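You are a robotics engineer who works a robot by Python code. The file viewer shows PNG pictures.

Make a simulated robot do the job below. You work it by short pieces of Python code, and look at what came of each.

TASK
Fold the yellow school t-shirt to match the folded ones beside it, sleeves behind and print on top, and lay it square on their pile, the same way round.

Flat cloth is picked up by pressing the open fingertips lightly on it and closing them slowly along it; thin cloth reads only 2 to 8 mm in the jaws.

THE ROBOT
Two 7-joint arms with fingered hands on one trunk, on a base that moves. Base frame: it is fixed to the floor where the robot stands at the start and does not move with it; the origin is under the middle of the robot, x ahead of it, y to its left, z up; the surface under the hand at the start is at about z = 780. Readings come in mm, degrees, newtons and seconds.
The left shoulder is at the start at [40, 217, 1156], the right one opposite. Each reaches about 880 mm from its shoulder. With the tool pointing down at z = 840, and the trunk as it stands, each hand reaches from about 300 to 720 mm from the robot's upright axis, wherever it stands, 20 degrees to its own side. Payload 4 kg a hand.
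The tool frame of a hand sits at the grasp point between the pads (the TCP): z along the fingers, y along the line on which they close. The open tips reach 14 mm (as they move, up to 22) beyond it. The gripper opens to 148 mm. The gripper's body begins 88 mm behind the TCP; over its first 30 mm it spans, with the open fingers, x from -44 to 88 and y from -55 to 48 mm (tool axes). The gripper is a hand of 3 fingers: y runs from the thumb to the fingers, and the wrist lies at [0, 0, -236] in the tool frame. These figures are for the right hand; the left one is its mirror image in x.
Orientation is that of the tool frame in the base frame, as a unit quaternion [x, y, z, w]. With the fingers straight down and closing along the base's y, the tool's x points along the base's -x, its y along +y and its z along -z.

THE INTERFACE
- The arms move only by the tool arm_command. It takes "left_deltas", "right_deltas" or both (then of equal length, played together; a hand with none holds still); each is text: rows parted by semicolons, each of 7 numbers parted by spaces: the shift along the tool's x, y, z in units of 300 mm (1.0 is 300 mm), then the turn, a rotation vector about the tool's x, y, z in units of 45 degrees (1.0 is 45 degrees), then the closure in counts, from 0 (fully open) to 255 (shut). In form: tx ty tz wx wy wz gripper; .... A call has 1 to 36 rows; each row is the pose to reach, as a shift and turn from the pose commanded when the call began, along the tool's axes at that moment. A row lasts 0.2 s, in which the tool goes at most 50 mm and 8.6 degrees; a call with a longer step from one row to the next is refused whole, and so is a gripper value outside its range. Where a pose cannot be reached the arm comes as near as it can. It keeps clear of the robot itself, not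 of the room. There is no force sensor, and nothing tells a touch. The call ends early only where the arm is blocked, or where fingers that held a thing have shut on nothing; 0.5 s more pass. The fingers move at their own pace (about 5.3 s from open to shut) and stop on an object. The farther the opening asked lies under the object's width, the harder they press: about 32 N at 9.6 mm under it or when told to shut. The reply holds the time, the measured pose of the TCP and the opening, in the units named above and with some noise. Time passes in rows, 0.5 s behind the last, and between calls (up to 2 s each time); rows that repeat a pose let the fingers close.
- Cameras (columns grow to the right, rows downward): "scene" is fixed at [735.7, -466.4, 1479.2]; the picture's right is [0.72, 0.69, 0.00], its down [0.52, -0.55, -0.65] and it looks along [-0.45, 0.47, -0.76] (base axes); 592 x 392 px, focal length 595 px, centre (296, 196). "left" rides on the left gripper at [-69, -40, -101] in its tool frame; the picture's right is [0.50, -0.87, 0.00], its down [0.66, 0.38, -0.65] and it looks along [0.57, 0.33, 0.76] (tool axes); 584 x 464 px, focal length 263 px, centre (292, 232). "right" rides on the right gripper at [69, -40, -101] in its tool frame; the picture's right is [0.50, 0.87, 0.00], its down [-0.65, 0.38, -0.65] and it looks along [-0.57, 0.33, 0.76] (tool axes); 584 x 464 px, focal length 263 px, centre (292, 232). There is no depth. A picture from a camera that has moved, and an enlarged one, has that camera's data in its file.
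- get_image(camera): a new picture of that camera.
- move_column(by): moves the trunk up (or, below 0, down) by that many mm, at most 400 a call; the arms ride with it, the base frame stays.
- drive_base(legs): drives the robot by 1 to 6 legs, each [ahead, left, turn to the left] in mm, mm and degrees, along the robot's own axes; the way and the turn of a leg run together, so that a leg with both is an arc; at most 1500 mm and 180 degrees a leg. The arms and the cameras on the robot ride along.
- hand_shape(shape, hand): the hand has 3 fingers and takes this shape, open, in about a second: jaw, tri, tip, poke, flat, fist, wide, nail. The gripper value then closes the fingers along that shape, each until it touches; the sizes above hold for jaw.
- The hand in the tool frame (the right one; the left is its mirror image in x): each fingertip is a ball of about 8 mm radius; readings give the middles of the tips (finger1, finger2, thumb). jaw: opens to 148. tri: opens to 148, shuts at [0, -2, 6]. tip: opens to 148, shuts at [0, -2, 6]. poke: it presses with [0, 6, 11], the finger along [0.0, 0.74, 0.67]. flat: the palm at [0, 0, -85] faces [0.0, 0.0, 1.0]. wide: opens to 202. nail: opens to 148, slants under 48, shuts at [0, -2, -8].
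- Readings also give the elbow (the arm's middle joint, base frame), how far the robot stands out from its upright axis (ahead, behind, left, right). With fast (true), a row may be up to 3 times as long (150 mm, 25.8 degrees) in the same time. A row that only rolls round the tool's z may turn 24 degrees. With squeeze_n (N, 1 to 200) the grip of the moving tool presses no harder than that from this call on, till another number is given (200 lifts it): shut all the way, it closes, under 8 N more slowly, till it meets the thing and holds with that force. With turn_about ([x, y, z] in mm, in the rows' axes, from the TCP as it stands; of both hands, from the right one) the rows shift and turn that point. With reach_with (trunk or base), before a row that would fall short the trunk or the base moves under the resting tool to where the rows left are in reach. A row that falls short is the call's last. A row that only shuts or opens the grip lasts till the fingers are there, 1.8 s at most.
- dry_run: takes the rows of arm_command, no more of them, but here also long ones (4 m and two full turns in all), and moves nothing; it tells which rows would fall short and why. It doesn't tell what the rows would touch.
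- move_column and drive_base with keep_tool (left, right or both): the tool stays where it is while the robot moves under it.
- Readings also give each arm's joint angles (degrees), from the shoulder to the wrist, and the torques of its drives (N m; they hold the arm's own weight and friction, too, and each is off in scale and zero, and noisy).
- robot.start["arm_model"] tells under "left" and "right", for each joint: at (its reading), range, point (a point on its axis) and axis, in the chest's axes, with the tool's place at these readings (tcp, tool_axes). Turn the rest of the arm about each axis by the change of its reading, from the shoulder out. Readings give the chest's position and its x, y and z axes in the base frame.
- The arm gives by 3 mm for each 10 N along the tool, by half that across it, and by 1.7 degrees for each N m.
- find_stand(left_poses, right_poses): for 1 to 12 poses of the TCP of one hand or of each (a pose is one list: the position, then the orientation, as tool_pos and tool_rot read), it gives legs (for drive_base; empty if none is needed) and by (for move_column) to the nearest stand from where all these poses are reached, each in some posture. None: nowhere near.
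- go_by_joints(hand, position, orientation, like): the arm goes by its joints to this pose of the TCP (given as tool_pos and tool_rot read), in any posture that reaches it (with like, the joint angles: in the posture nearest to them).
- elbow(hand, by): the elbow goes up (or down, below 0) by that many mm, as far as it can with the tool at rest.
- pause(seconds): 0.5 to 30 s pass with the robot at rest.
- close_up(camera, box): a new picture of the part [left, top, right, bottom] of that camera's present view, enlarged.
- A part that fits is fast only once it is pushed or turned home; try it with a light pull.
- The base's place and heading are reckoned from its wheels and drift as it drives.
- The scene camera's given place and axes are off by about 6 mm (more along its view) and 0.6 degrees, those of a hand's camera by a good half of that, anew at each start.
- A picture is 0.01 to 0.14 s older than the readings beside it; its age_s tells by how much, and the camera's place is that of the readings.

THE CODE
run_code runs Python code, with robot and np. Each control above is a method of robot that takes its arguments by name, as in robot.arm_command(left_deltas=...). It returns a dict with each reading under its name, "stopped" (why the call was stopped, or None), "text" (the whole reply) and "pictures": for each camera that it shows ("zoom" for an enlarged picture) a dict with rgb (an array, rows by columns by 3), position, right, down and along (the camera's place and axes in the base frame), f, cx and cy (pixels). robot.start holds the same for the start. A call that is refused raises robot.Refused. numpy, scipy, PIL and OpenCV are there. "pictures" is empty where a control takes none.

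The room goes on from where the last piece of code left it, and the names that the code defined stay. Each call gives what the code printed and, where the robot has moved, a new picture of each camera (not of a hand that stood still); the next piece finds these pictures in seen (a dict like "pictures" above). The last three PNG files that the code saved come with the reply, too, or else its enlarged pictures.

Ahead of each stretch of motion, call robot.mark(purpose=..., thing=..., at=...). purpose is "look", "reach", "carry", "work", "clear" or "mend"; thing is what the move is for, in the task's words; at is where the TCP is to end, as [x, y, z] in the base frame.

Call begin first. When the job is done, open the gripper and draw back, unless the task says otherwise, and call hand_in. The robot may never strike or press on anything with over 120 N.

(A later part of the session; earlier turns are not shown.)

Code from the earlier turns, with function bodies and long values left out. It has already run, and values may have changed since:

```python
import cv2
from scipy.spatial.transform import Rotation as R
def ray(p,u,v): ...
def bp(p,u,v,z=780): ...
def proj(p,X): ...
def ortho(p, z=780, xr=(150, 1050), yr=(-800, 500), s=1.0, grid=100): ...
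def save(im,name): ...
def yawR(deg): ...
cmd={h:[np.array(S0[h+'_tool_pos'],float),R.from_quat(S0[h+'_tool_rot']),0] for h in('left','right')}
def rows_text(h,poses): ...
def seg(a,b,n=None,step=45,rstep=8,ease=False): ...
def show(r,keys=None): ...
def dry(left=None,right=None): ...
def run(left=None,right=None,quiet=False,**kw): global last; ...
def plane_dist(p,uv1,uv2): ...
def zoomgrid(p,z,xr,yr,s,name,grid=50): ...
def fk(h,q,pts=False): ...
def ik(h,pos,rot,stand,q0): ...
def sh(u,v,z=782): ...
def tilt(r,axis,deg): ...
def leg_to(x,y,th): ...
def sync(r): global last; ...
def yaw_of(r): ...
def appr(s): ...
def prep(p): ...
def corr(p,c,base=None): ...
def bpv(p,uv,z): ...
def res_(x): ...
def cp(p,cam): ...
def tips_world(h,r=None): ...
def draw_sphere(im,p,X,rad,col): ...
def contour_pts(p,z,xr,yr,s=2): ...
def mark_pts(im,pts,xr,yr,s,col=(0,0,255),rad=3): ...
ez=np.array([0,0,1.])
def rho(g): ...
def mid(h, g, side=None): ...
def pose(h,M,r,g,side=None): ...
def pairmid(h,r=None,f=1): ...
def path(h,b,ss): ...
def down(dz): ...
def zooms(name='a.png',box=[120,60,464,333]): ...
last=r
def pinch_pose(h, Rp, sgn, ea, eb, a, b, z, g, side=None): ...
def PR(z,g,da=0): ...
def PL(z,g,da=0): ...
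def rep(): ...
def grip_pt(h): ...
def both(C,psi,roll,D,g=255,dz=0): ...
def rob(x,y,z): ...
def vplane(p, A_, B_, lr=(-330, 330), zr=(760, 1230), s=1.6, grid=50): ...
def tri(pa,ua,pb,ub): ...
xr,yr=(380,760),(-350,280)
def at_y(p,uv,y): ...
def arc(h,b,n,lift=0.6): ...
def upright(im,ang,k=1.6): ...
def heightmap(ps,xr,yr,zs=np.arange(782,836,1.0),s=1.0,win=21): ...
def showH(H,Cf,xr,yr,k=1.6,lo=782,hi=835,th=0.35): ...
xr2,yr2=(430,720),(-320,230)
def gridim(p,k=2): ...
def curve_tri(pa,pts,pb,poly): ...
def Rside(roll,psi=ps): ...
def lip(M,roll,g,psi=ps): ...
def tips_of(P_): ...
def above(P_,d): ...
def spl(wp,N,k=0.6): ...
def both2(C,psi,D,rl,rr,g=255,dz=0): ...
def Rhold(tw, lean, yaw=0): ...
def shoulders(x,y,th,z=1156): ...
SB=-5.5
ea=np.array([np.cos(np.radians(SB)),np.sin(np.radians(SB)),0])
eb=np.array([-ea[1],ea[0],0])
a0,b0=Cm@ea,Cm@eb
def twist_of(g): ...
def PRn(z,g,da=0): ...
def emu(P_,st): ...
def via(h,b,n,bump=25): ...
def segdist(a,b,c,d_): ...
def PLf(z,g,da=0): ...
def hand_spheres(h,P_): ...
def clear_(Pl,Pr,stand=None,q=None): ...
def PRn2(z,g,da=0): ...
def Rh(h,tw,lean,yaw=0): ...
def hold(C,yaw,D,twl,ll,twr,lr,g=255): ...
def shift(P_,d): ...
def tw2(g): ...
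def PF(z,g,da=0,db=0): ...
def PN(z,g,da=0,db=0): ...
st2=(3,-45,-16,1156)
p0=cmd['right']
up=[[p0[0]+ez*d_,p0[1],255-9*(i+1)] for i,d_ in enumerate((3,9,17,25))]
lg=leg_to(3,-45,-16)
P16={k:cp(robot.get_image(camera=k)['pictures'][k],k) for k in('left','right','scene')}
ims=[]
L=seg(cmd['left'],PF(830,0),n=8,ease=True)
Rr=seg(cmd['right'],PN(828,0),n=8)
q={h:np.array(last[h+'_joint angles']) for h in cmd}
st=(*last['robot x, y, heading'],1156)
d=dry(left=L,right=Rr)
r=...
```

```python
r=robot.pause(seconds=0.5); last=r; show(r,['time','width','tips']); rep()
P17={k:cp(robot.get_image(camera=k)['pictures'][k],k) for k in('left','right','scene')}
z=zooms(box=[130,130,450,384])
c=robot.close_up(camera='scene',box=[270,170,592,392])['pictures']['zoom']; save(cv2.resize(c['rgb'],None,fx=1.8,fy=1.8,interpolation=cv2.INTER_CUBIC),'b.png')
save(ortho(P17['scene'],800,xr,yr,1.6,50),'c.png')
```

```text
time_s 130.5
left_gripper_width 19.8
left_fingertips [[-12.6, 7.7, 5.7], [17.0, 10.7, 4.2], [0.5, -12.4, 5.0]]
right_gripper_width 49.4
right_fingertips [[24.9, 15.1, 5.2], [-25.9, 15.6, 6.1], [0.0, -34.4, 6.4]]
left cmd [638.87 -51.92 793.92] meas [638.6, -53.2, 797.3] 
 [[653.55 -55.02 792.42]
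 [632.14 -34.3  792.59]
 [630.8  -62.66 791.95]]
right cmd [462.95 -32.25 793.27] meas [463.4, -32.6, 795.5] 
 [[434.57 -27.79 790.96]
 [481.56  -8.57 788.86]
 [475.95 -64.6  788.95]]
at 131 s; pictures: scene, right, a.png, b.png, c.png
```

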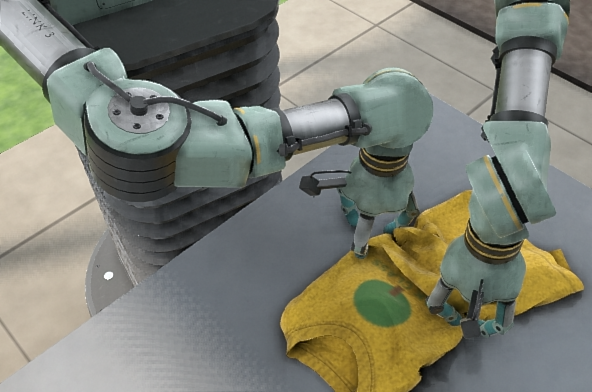

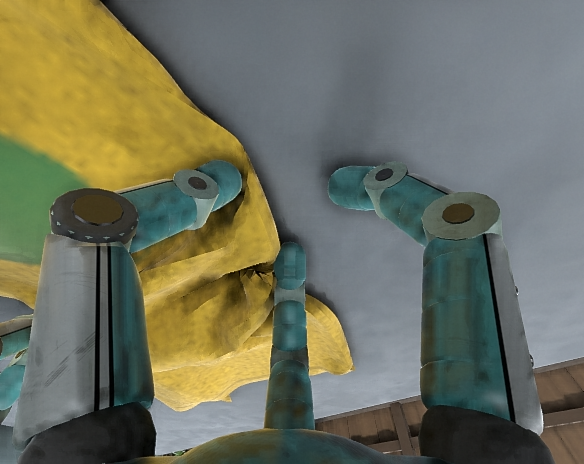

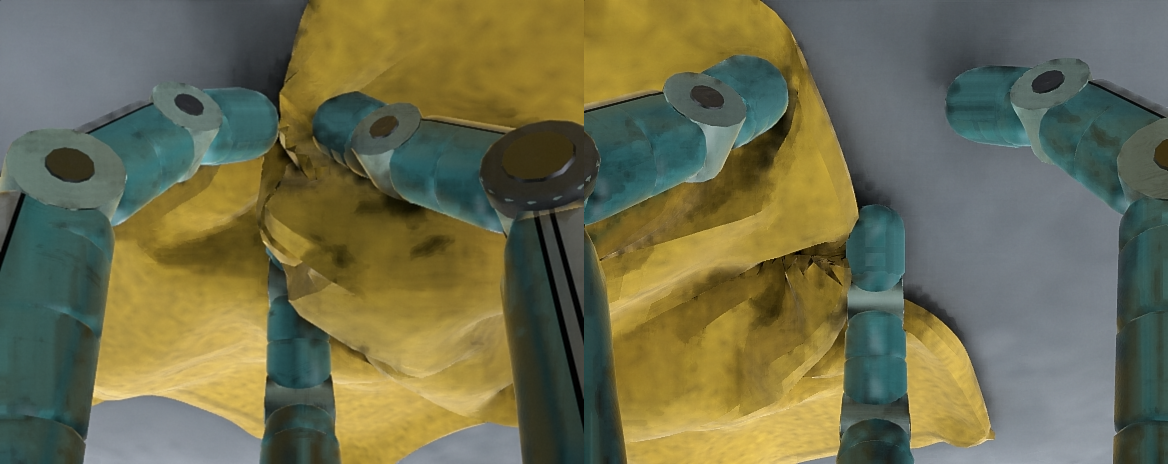

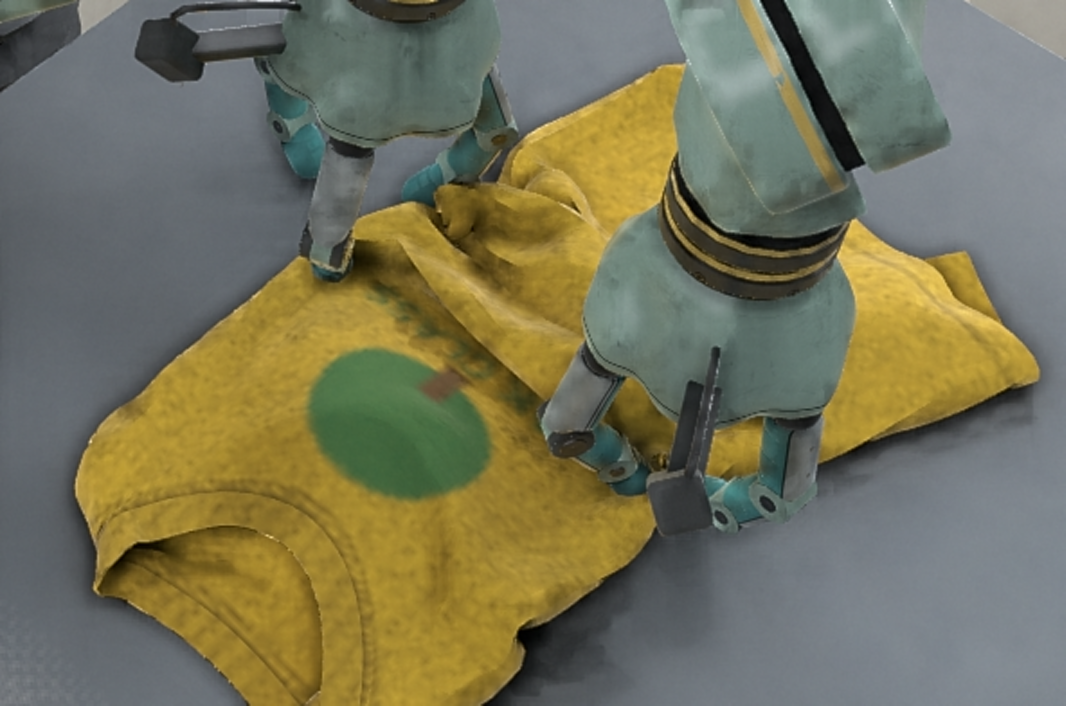

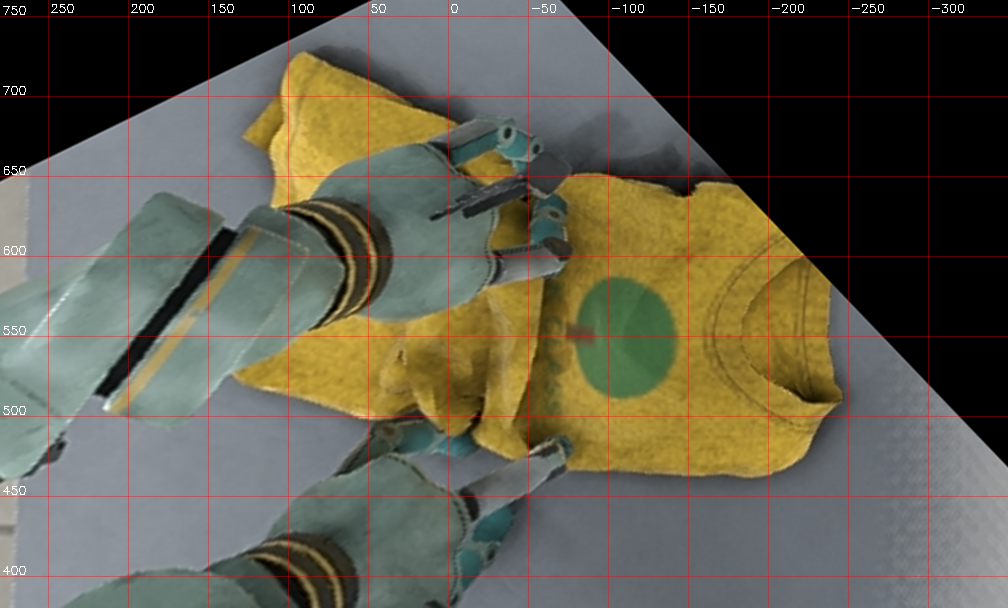

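```python
r=robot.pause(seconds=0.5); last=r; show(r,['time','width','tips']); rep()
z=zooms(box=[130,130,450,384])
```

```text
time_s 131.1
left_gripper_width 19.8
left_fingertips [[-12.6, 7.7, 5.7], [17.0, 10.7, 4.2], [0.5, -12.4, 5.0]]
right_gripper_width 48.6
right_fingertips [[26.0, 14.9, 6.1], [-25.9, 15.6, 6.1], [0.0, -34.4, 6.4]]
left cmd [638.87 -51.92 793.92] meas [638.6, -53.2, 797.3] 
 [[653.53 -55.04 792.39]
 [632.17 -34.29 792.61]
 [630.77 -62.64 791.95]]
right cmd [462.95 -32.25 793.27] meas [463.4, -32.6, 795.5] 
 [[433.61 -28.38 790.02]
 [481.57  -8.56 788.91]
 [475.97 -64.59 788.96]]
at 131 s; pictures: scene, a.png
```

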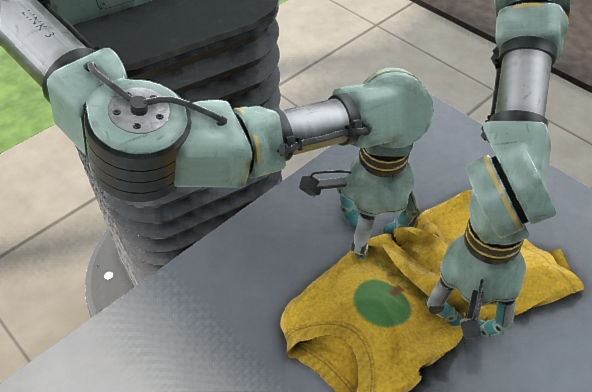

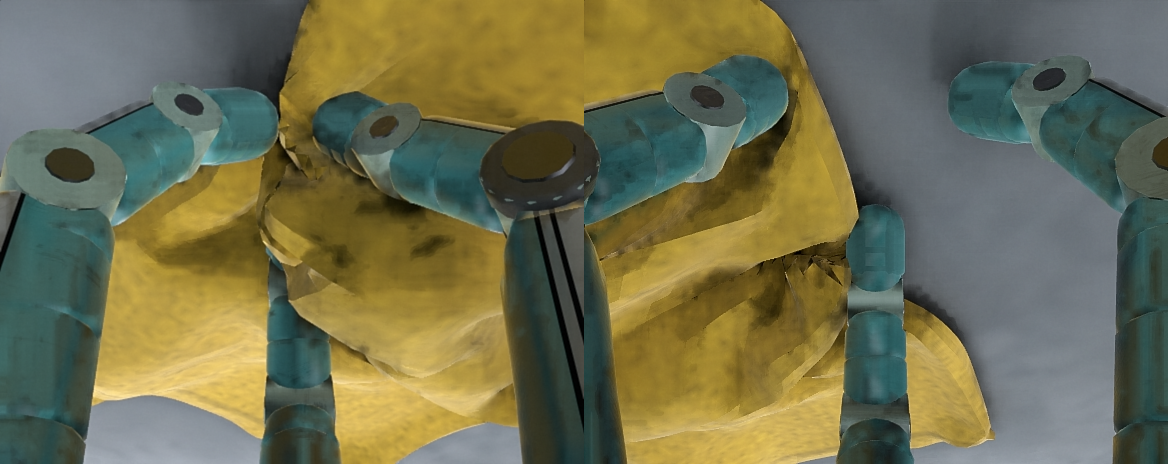

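```python
def byfinger(h,F,delta,tl,z,g):
    e=np.array([-np.cos(np.radians(delta)),-np.sin(np.radians(delta)),0])*-1
    r_=tilt(yawR(delta-(120 if h=='left' else 60)),e,tl); q=max(rho(g),10.5); s_=1 if h=='left' else -1
    f=r_.apply([s_*.866*q,.5*q,6]); return [np.array([F[0],F[1],z])-f,r_,g]
n=24; L=[];Rr=[]
for i in range(1,n+1):
    u=i/n; gl=213*(1-u); gr=168+(62-168)*u
    L.append(byfinger('left',[632,-34],81.5+(70-81.5)*u,-3,788,gl))
    Rr.append(byfinger('right',[481.6-13*min(1,u*2),-9],82+(74-82)*u,2,786.5,gr))
print(cmd['left'][0],L[0][0],tips_of(L[0]).tolist(),tips_of(L[-1]).tolist()); print(cmd['right'][0],Rr[0][0],tips_of(Rr[0]).tolist(),tips_of(Rr[-1]).tolist())
d=dry(left=L,right=Rr)
if 'every row' in d['text']:
    robot.mark(purpose='mend',thing='yellow t-shirt',at=L[-1][0].round().tolist())
    r=run(left=L,right=Rr); show(r,['tips']); rep()
    P18={k:cp(robot.get_image(camera=k)['pictures'][k],k) for k in('left','right','scene')}
    save(np.vstack([ortho(P18[k],798,(350,760),(-380,200),1.3,50) for k in('scene','right')]),'a.png')
```

```text
[638.87 -51.92 793.92] [639.73 -54.92 794.58] [[632.0, -34.0, 788.0], [662.0, -58.0, 790.0], [626.0, -72.0, 788.0]] [[632.0, -34.0, 788.0], [723.0, -142.0, 794.0], [584.0, -167.0, 788.0]]
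[462.95 -32.25 793.27] [459.51 -35.88 793.09] [[425.0, -31.0, 788.0], [481.0, -9.0, 786.0], [472.0, -68.0, 786.0]] [[362.0, -36.0, 790.0], [469.0, -9.0, 786.0], [438.0, -115.0, 786.0]]
every row is in reach
left fingertips at the last pose, as now bent (base frame): [[661.0, -120.0, 791.0], [644.0, -95.0, 792.0], [636.0, -124.0, 791.0]]
right fingertips at the last pose, as now bent (base frame): [[394.0, -46.0, 788.0], [444.0, -33.0, 787.0], [431.0, -87.0, 787.0]]
time_s 136.5
left_tool_pos [646.2, -114.1, 798.5]
left_tool_rot [0.422, 0.906, 0.0, 0.023]
left_gripper_width 147.4
left_joint angles [89.9, 10.0, -119.7, 54.3, -94.5, 75.3, -104.1]
right_tool_pos [423.3, -52.7, 795.4]
right_tool_rot [-0.125, 0.992, 0.005, -0.015]
right_gripper_width 114.0
right_joint angles [76.6, -2.4, -96.4, 89.6, -133.3, 101.5, 121.5]
chest position [11.7, -44.6, 1155.0]
left_fingertips [[-71.2, 41.1, 6.3], [74.2, 41.8, 4.2], [-0.1, -80.8, 5.9]]
right_fingertips [[55.2, 31.8, 5.9], [-56.2, 33.7, 6.2], [0.4, -66.0, 6.2]]
left cmd [ 645.84 -114.33  796.13] meas [646.2, -114.1, 798.5] 
 [[ 723.66 -142.24  795.97]
 [ 630.68  -30.51  792.02]
 [ 584.69 -166.3   791.04]]
right cmd [422.99 -53.32 793.61] meas [423.3, -52.7, 795.4] 
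 [[ 361.78  -35.56  791.51]
 [ 469.17   -6.07  788.06]
 [ 439.08 -116.7   788.31]]
at 137 s; pictures: scene, right, left, a.png
```

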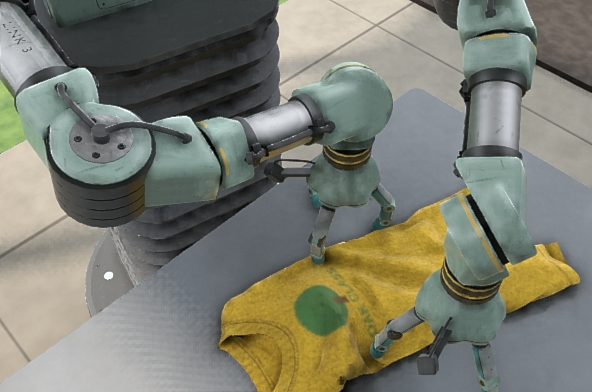

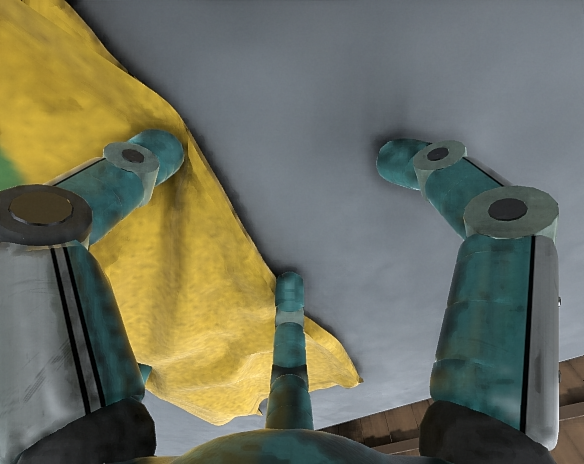

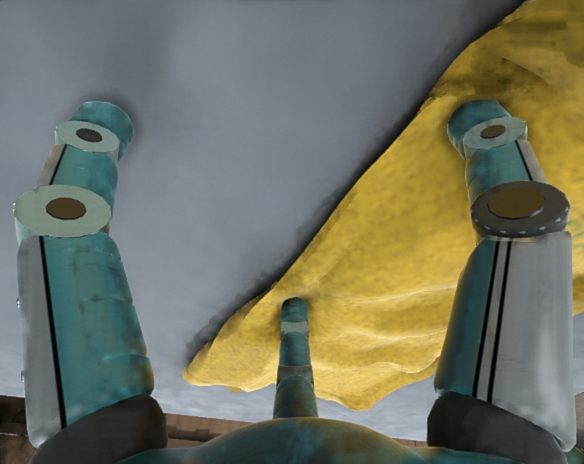

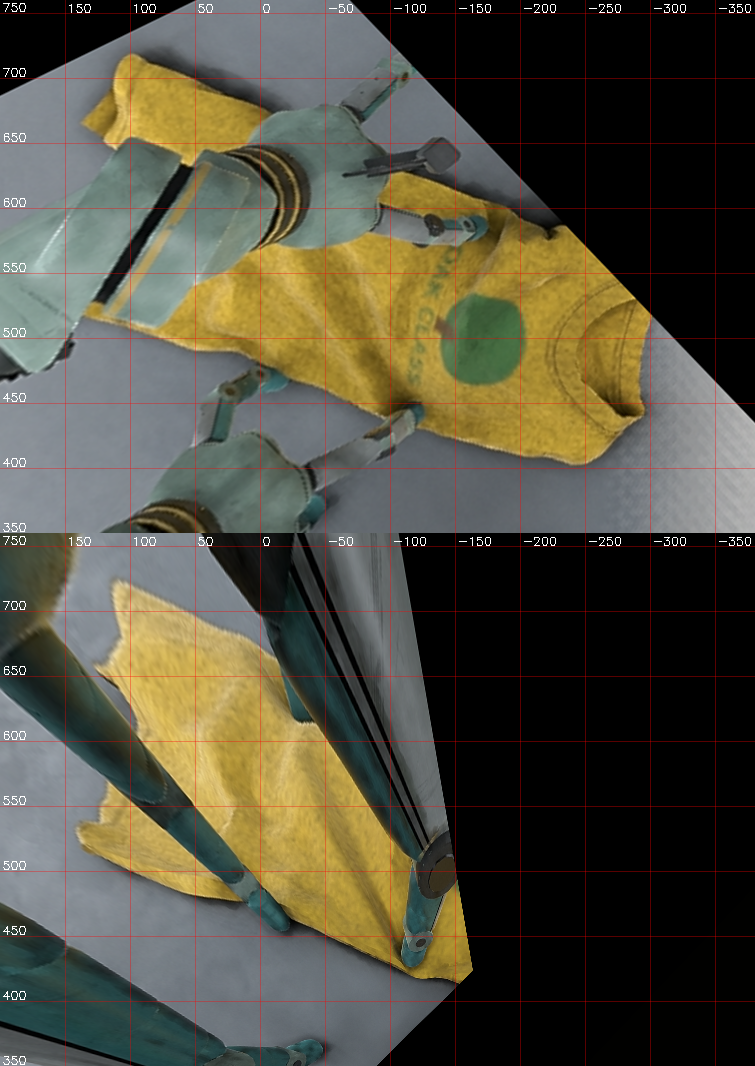

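```python
SB=-19.0
ea=np.array([np.cos(np.radians(SB)),np.sin(np.radians(SB)),0]); eb=np.array([-ea[1],ea[0],0])
Cm=np.array([534,-67.5,0.]); a0,b0=Cm@ea,Cm@eb
aF,aN=66,-47
def tw2(g):
    sp=1.732*max(rho(g),10.5); return np.degrees(np.arcsin(min(0.5,np.interp(sp,[45,85],[22.5,12])/sp)))
def PF(z,g,da=0,db=0):
    r_=R.from_euler('z',-tw2(g),degrees=True)*tilt(yawR(-30+SB),eb,-np.interp(g,[110,255],[5,0])); m=r_.apply(mid('left',g,1))
    return [ea*(a0+aF+da-m@ea)+eb*(b0+db-m@eb)+ez*(z-m[2]),r_,g]
def PN(z,g,da=0,db=0):
    r_=R.from_euler('z',-tw2(g),degrees=True)*tilt(yawR(30+SB),eb,np.interp(g,[110,255],[4,-2])); m=r_.apply(mid('right',g,-1))
    return [ea*(a0+aN+da-m@ea)+eb*(b0+db-m@eb)+ez*(z-m[2]),r_,g]
g3=108
q={h:np.array(last[h+'_joint angles']) for h in cmd}
for g in(g3,150,200,255):
    c=clear_(PF(790,g),PN(790,g),st,q); print(g,c,q['left'].round(),q['right'].round(),round(q['lefte']+q['righte'],1),tips_of(PF(790,g)).tolist(),tips_of(PN(790,g)).tolist())
L=[shift(cmd['left'],ez*d_) for d_ in(4,12,22)]; Rr=[shift(cmd['right'],ez*d_) for d_ in(4,12,22)]
L+=seg(L[-1],PF(828,g3),n=12); Rr+=seg(Rr[-1],PN(828,g3),n=12)
d=dry(left=L,right=Rr)
if 'every row' in d['text']:
    robot.mark(purpose='mend',thing='yellow t-shirt',at=PF(790,g3)[0].round().tolist())
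    r=run(left=L,right=Rr)
    P19={k:cp(robot.get_image(camera=k)['pictures'][k],k) for k in('left','right','scene')}
    xr3,yr3=(380,740),(-330,170); ims=[]
    for k in('scene','right','left'):
        im=ortho(P19[k],798,xr3,yr3,1.15,50)
        mark_pts(im,list(tips_of(PN(790,g3)))+list(tips_of(PF(790,g3))),xr3,yr3,1.15,(255,255,255),9); ims.append(im)
    save(np.hstack(ims[1:]),'a.png'); save(cv2.resize(ims[0],None,fx=1.7,fy=1.7,interpolation=cv2.INTER_CUBIC),'b.png')
```

```text
108 -3 [  92.   16. -120.   69.  -99.   70.  -99.] [  76.   -7.  -93.   73. -130.  101.  120.] 0.0 [[616.0, -50.0, 790.0], [664.0, -123.0, 797.0], [577.0, -128.0, 790.0]] [[422.0, -18.0, 795.0], [509.0, -13.0, 790.0], [470.0, -91.0, 790.0]]
150 -3 [  92.   16. -121.   69.  -98.   70. -107.] [  75.   -7.  -93.   72. -133.  102.  127.] 0.0 [[615.0, -62.0, 790.0], [644.0, -121.0, 794.0], [578.0, -116.0, 790.0]] [[442.0, -20.0, 792.0], [508.0, -25.0, 790.0], [471.0, -80.0, 790.0]]
200 -4 [  92.   15. -121.   69.  -96.   71. -123.] [  74.   -8.  -91.   72. -137.  103.  141.] 0.0 [[612.0, -76.0, 790.0], [620.0, -116.0, 791.0], [581.0, -102.0, 790.0]] [[466.0, -25.0, 790.0], [505.0, -39.0, 790.0], [474.0, -66.0, 790.0]]
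255 -2 [  92.   15. -122.   68.  -96.   73. -124.] [  75.   -8.  -93.   72. -138.  104.  142.] 0.0 [[603.0, -83.0, 790.0], [607.0, -101.0, 790.0], [590.0, -95.0, 790.0]] [[479.0, -40.0, 789.0], [496.0, -46.0, 790.0], [483.0, -58.0, 790.0]]
every row is in reach
left fingertips at the last pose, as now bent (base frame): [[692.0, -138.0, 838.0], [614.0, -20.0, 828.0], [552.0, -145.0, 826.0]]
right fingertips at the last pose, as now bent (base frame): [[422.0, -19.0, 833.0], [513.0, -11.0, 828.0], [470.0, -99.0, 828.0]]
time_s 141.7
left_tool_pos [618.6, -100.6, 836.6]
left_tool_rot [0.476, 0.878, 0.003, 0.043]
left_gripper_width 84.0
left_joint angles [97.0, 16.8, -120.3, 73.6, -98.7, 72.4, -97.7]
right_tool_pos [467.6, -42.0, 835.3]
right_tool_rot [-0.026, 0.999, 0.017, -0.031]
right_gripper_width 84.4
right_joint angles [80.1, -5.9, -91.9, 77.6, -128.7, 104.7, 121.9]
chest position [12.9, -44.8, 1155.0]
at 142 s; pictures: scene, right, left, a.png, b.png
```

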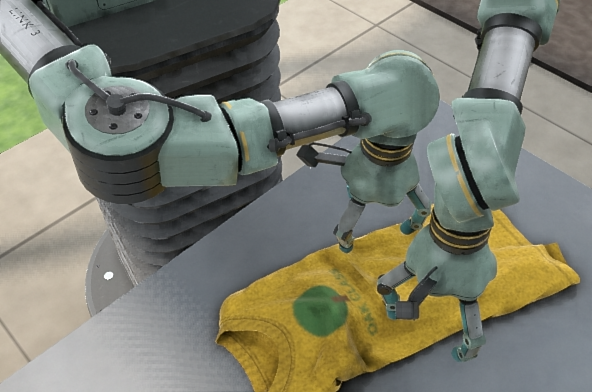

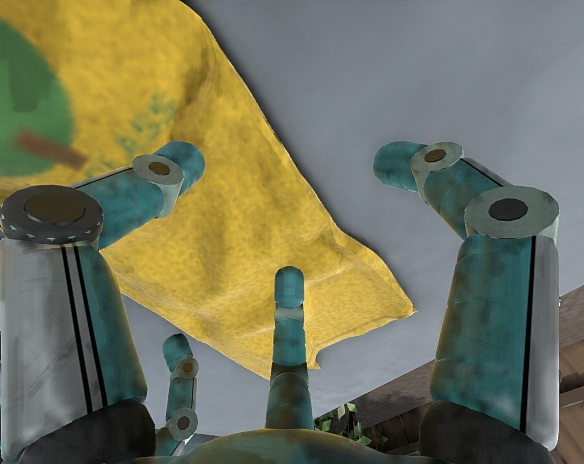

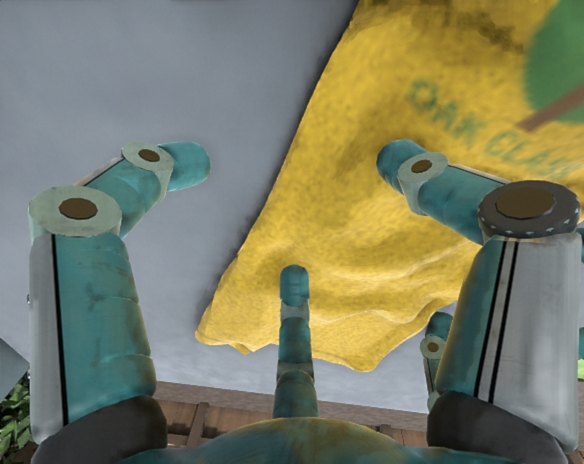

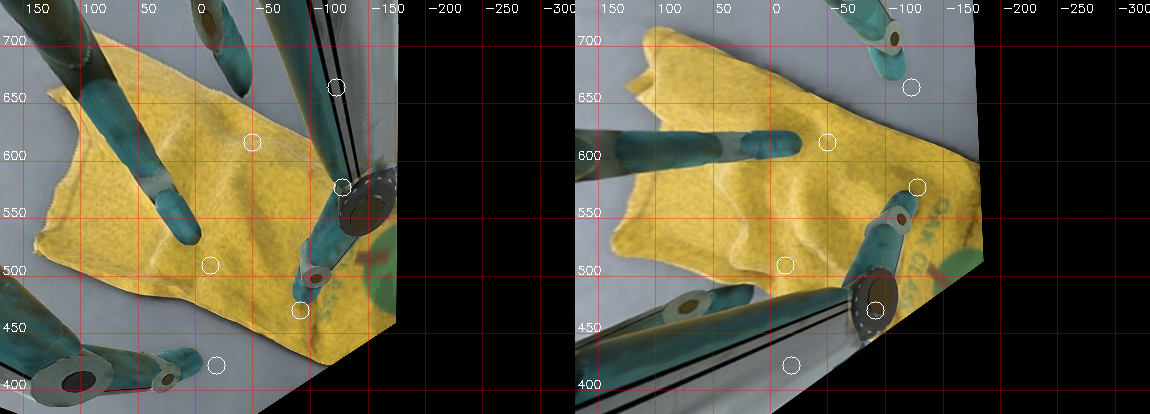

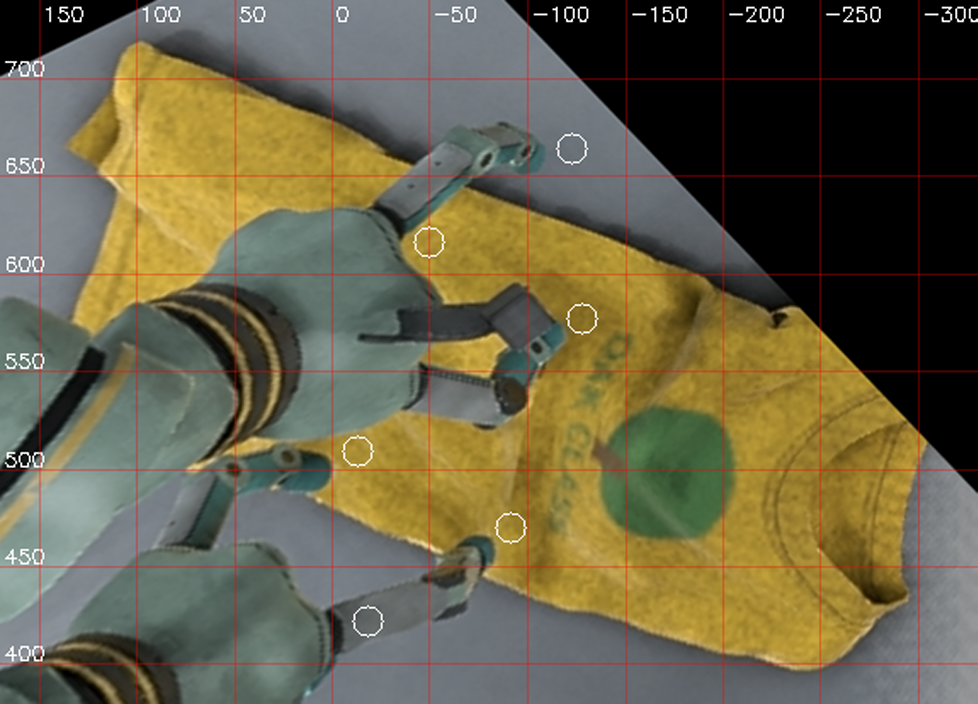

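```python
aF,aN=68,-50
def PF(z,g,da=0,db=0):
    r_=R.from_euler('z',-tw2(g),degrees=True)*tilt(yawR(-30+SB),eb,-np.interp(g,[110,255],[4,0])); m=r_.apply(mid('left',g,1))
    return [ea*(a0+aF+da-m@ea)+eb*(b0+db-m@eb)+ez*(z-m[2]),r_,g]
def PN(z,g,da=0,db=0):
    r_=R.from_euler('z',-tw2(g),degrees=True)*tilt(yawR(30+SB),eb,np.interp(g,[110,255],[2.5,-2])); m=r_.apply(mid('right',g,-1))
    return [ea*(a0+aN+da-m@ea)+eb*(b0+db-m@eb)+ez*(z-m[2]),r_,g]
q={h:np.array(last[h+'_joint angles']) for h in cmd}
print([clear_(PF(790,g),PN(790,g),st,q) for g in(g3,150,200,255)])
zL,zR=787.5,786
L=[PF(z_,g3) for z_ in(820,808,799,793,789.5,zL,zL)]; Rr=[PN(z_,g3) for z_ in(820,807,798,792,788,zR,zR)]
for g in np.linspace(g3,255,18)[1:]: L.append(PF(zL,g)); Rr.append(PN(zR,g))
L+=[L[-1]]*2; Rr+=[Rr[-1]]*2
d=dry(left=L,right=Rr)
if 'every row' in d['text']:
    r=run(left=L,right=Rr); show(r,['tips']); rep()
    z=zooms(box=[130,110,450,364])
    c=robot.close_up(camera='scene',box=[240,170,592,392])['pictures']['zoom']; save(cv2.resize(c['rgb'],None,fx=1.8,fy=1.8,interpolation=cv2.INTER_CUBIC),'b.png')
```

```text
[8, 5, 1, 2]
every row is in reach
left fingertips at the last pose, as now bent (base frame): [[634.0, -132.0, 788.0], [618.0, -48.0, 788.0], [553.0, -104.0, 788.0]]
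right fingertips at the last pose, as now bent (base frame): [[451.0, -11.0, 784.0], [533.0, -39.0, 787.0], [467.0, -96.0, 786.0]]
time_s 147.2
left_tool_pos [602.5, -95.8, 797.2]
left_tool_rot [0.637, 0.771, -0.002, 0.002]
left_gripper_width 21.3
left_joint angles [92.9, 15.1, -121.5, 69.7, -96.1, 73.1, -123.3]
right_tool_pos [482.8, -48.2, 792.4]
right_tool_rot [0.167, 0.986, -0.011, 0.011]
right_gripper_width 21.3
right_joint angles [75.1, -7.3, -93.1, 74.7, -138.3, 103.7, 144.0]
chest position [12.0, -44.9, 1155.0]
left_fingertips [[-5.3, -11.8, 3.3], [4.3, -11.4, 3.8], [0.3, -30.0, 2.5]]
right_fingertips [[5.2, 2.9, -0.1], [-4.3, 2.5, 0.1], [-0.6, -11.4, 2.5]]
left cmd [601.74 -93.6  793.5 ] meas [602.5, -95.8, 797.2] 
 [[ 591.91 -103.25  793.94]
 [ 590.5   -93.75  793.38]
 [ 572.98 -101.18  794.71]]
right cmd [483.14 -47.1  791.81] meas [482.8, -48.2, 792.4] 
 [[478.84 -43.75 792.32]
 [487.68 -47.26 792.36]
 [479.66 -59.22 790.12]]
at 147 s; pictures: scene, right, left, a.png, b.png
```

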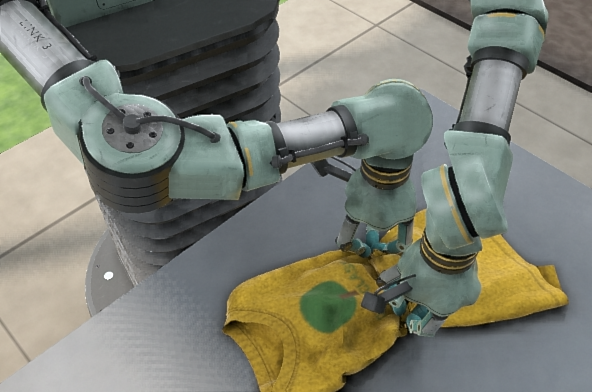

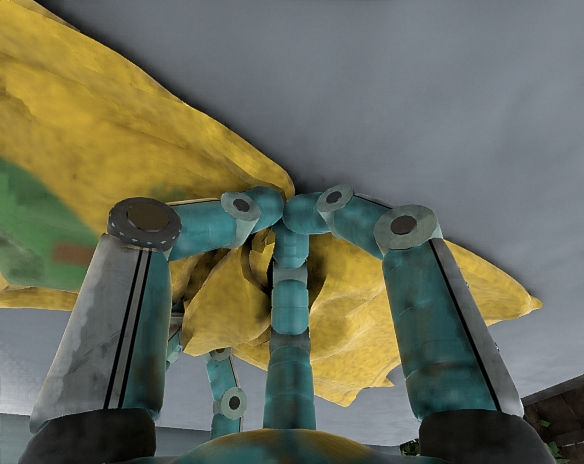

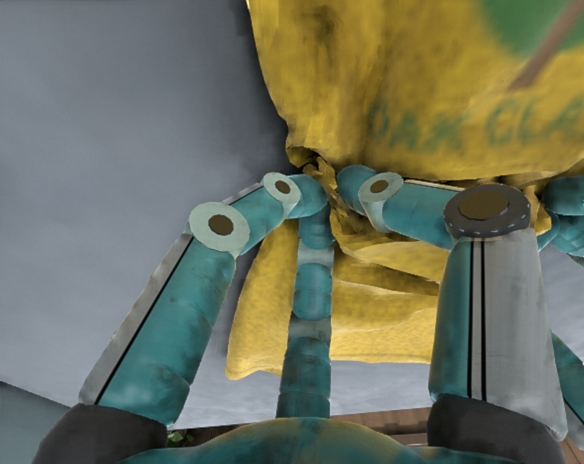

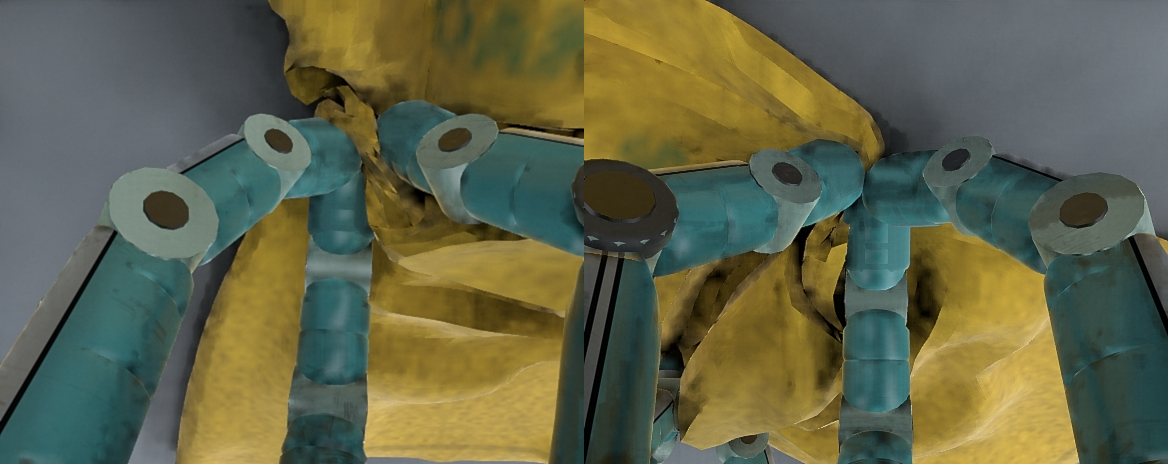

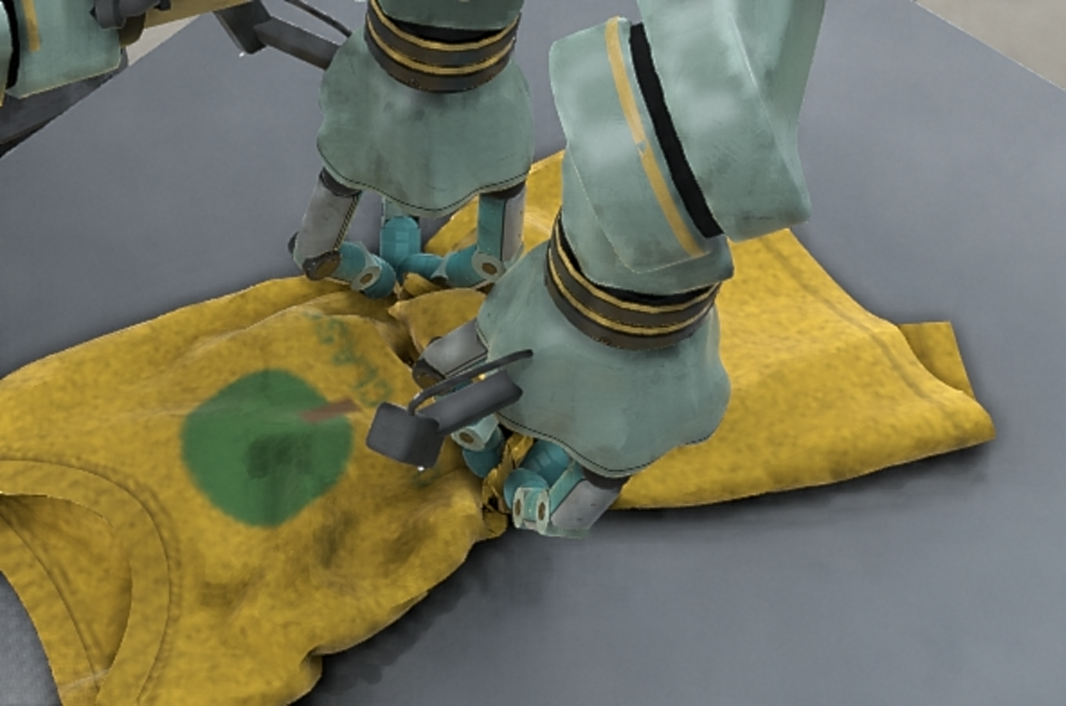

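```python
pl,pr=cmd['left'][0].copy(),cmd['right'][0].copy(); rl,rr_=cmd['left'][1],cmd['right'][1]
hs=np.array([4,9,15,23,32,42,53,64,73,80,84]); 
L=[[pl+ez*h+ea*26*min(1,h/70),rl,255] for h in hs]; Rr=[[pr+ez*h-ea*10*min(1,h/70),rr_,255] for h in hs]
robot.mark(purpose='work',thing='yellow t-shirt',at=L[-1][0].round().tolist())
r=run(left=L,right=Rr); show(r,['tips','width']); rep()
z=zooms(box=[100,80,484,385])
c=robot.close_up(camera='scene',box=[240,150,592,392])['pictures']['zoom']; save(cv2.resize(c['rgb'],None,fx=1.8,fy=1.8,interpolation=cv2.INTER_CUBIC),'b.png')
```

```text
time_s 149.9
left_tool_pos [626.4, -103.3, 877.5]
left_tool_rot [0.637, 0.771, -0.001, 0.001]
left_gripper_width 20.5
left_joint angles [100.0, 13.8, -120.3, 65.0, -92.1, 82.2, -132.2]
right_tool_pos [473.5, -44.8, 875.3]
right_tool_rot [0.166, 0.986, -0.011, 0.011]
right_gripper_width 20.9
right_joint angles [83.8, -6.4, -89.6, 81.5, -134.1, 111.0, 145.1]
chest position [12.9, -44.8, 1155.0]
left_gripper_width 20.5
left_fingertips [[-5.3, -11.8, 3.3], [4.3, -11.4, 3.8], [0.3, -29.2, 2.0]]
right_gripper_width 20.9
right_fingertips [[5.2, 2.9, -0.1], [-5.5, 3.2, 0.9], [-0.6, -11.4, 2.5]]
left cmd [ 626.32 -102.07  877.5 ] meas [626.4, -103.3, 877.5] 
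 [[ 615.81 -110.74  874.22]
 [ 614.39 -101.24  873.69]
 [ 597.67 -108.52  875.51]]
right cmd [473.69 -43.85 875.81] meas [473.5, -44.8, 875.3] 
 [[469.54 -40.36 875.22]
 [479.76 -43.6  874.48]
 [470.38 -55.83 873.02]]
at 150 s; pictures: scene, right, left, a.png, b.png
```

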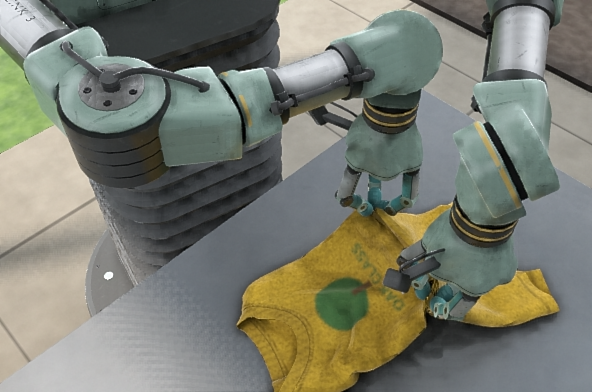

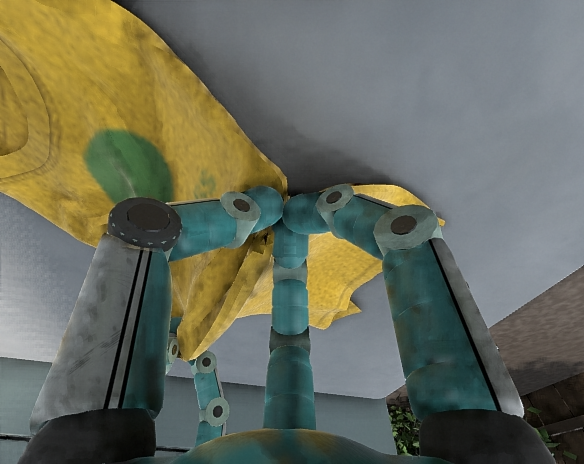

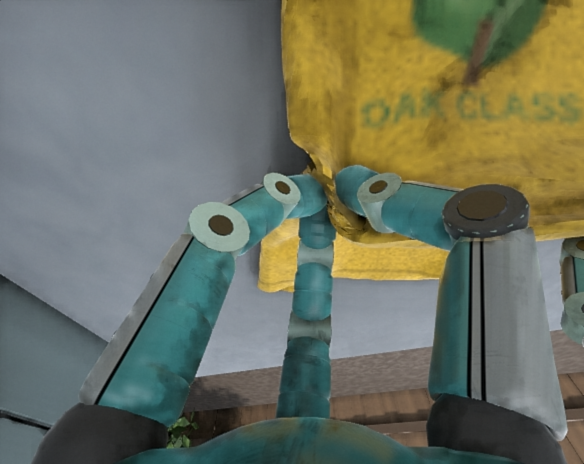

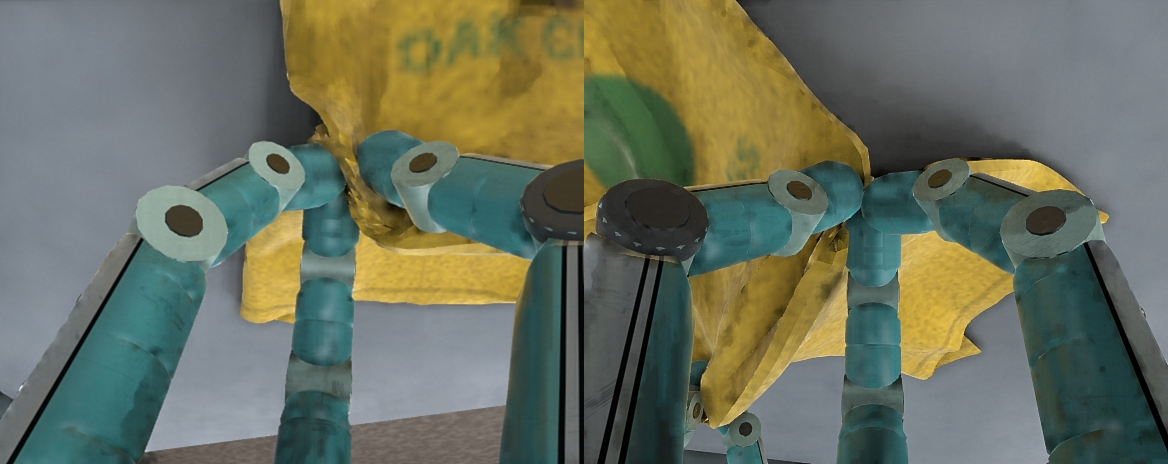

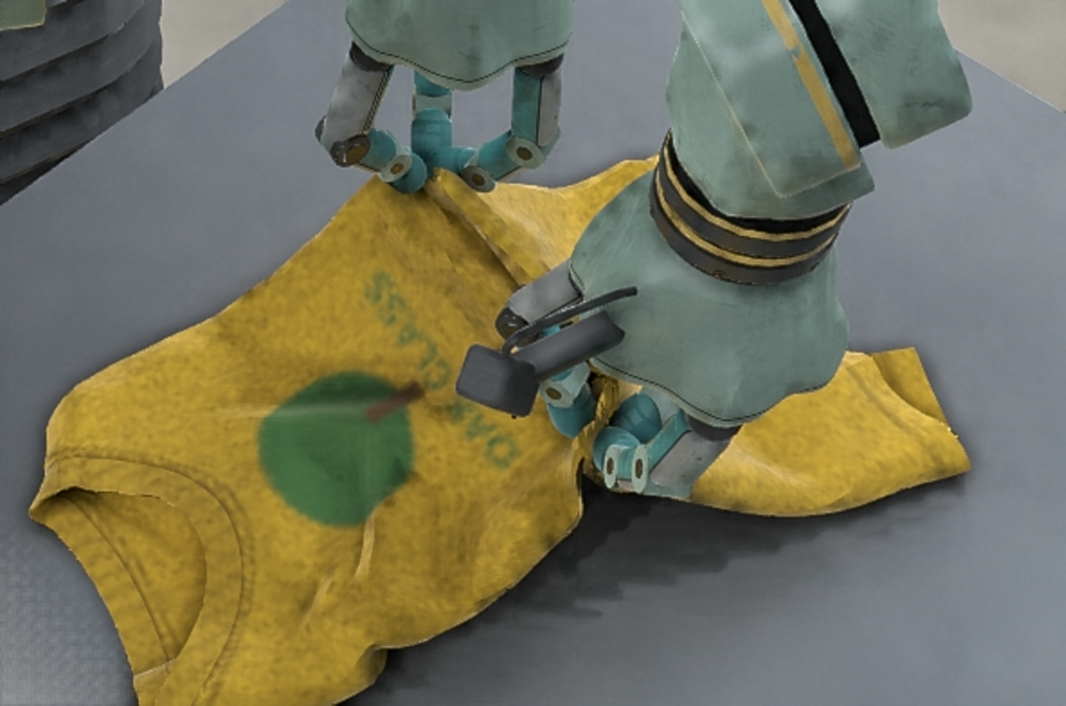

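```python
from PIL import Image
P={}
for c in ['scene','left','right']:
    r=robot.get_image(camera=c)
    P[c]=r['pictures'][c]
    Image.fromarray(P[c]['rgb']).resize((P[c]['rgb'].shape[1]*2,P[c]['rgb'].shape[0]*2),Image.LANCZOS).save(f'/tmp/now_{c}.png')
print(r['text'])
```

```text
taken
at 150 s; pictures: now_scene.png, now_left.png, now_right.png
```

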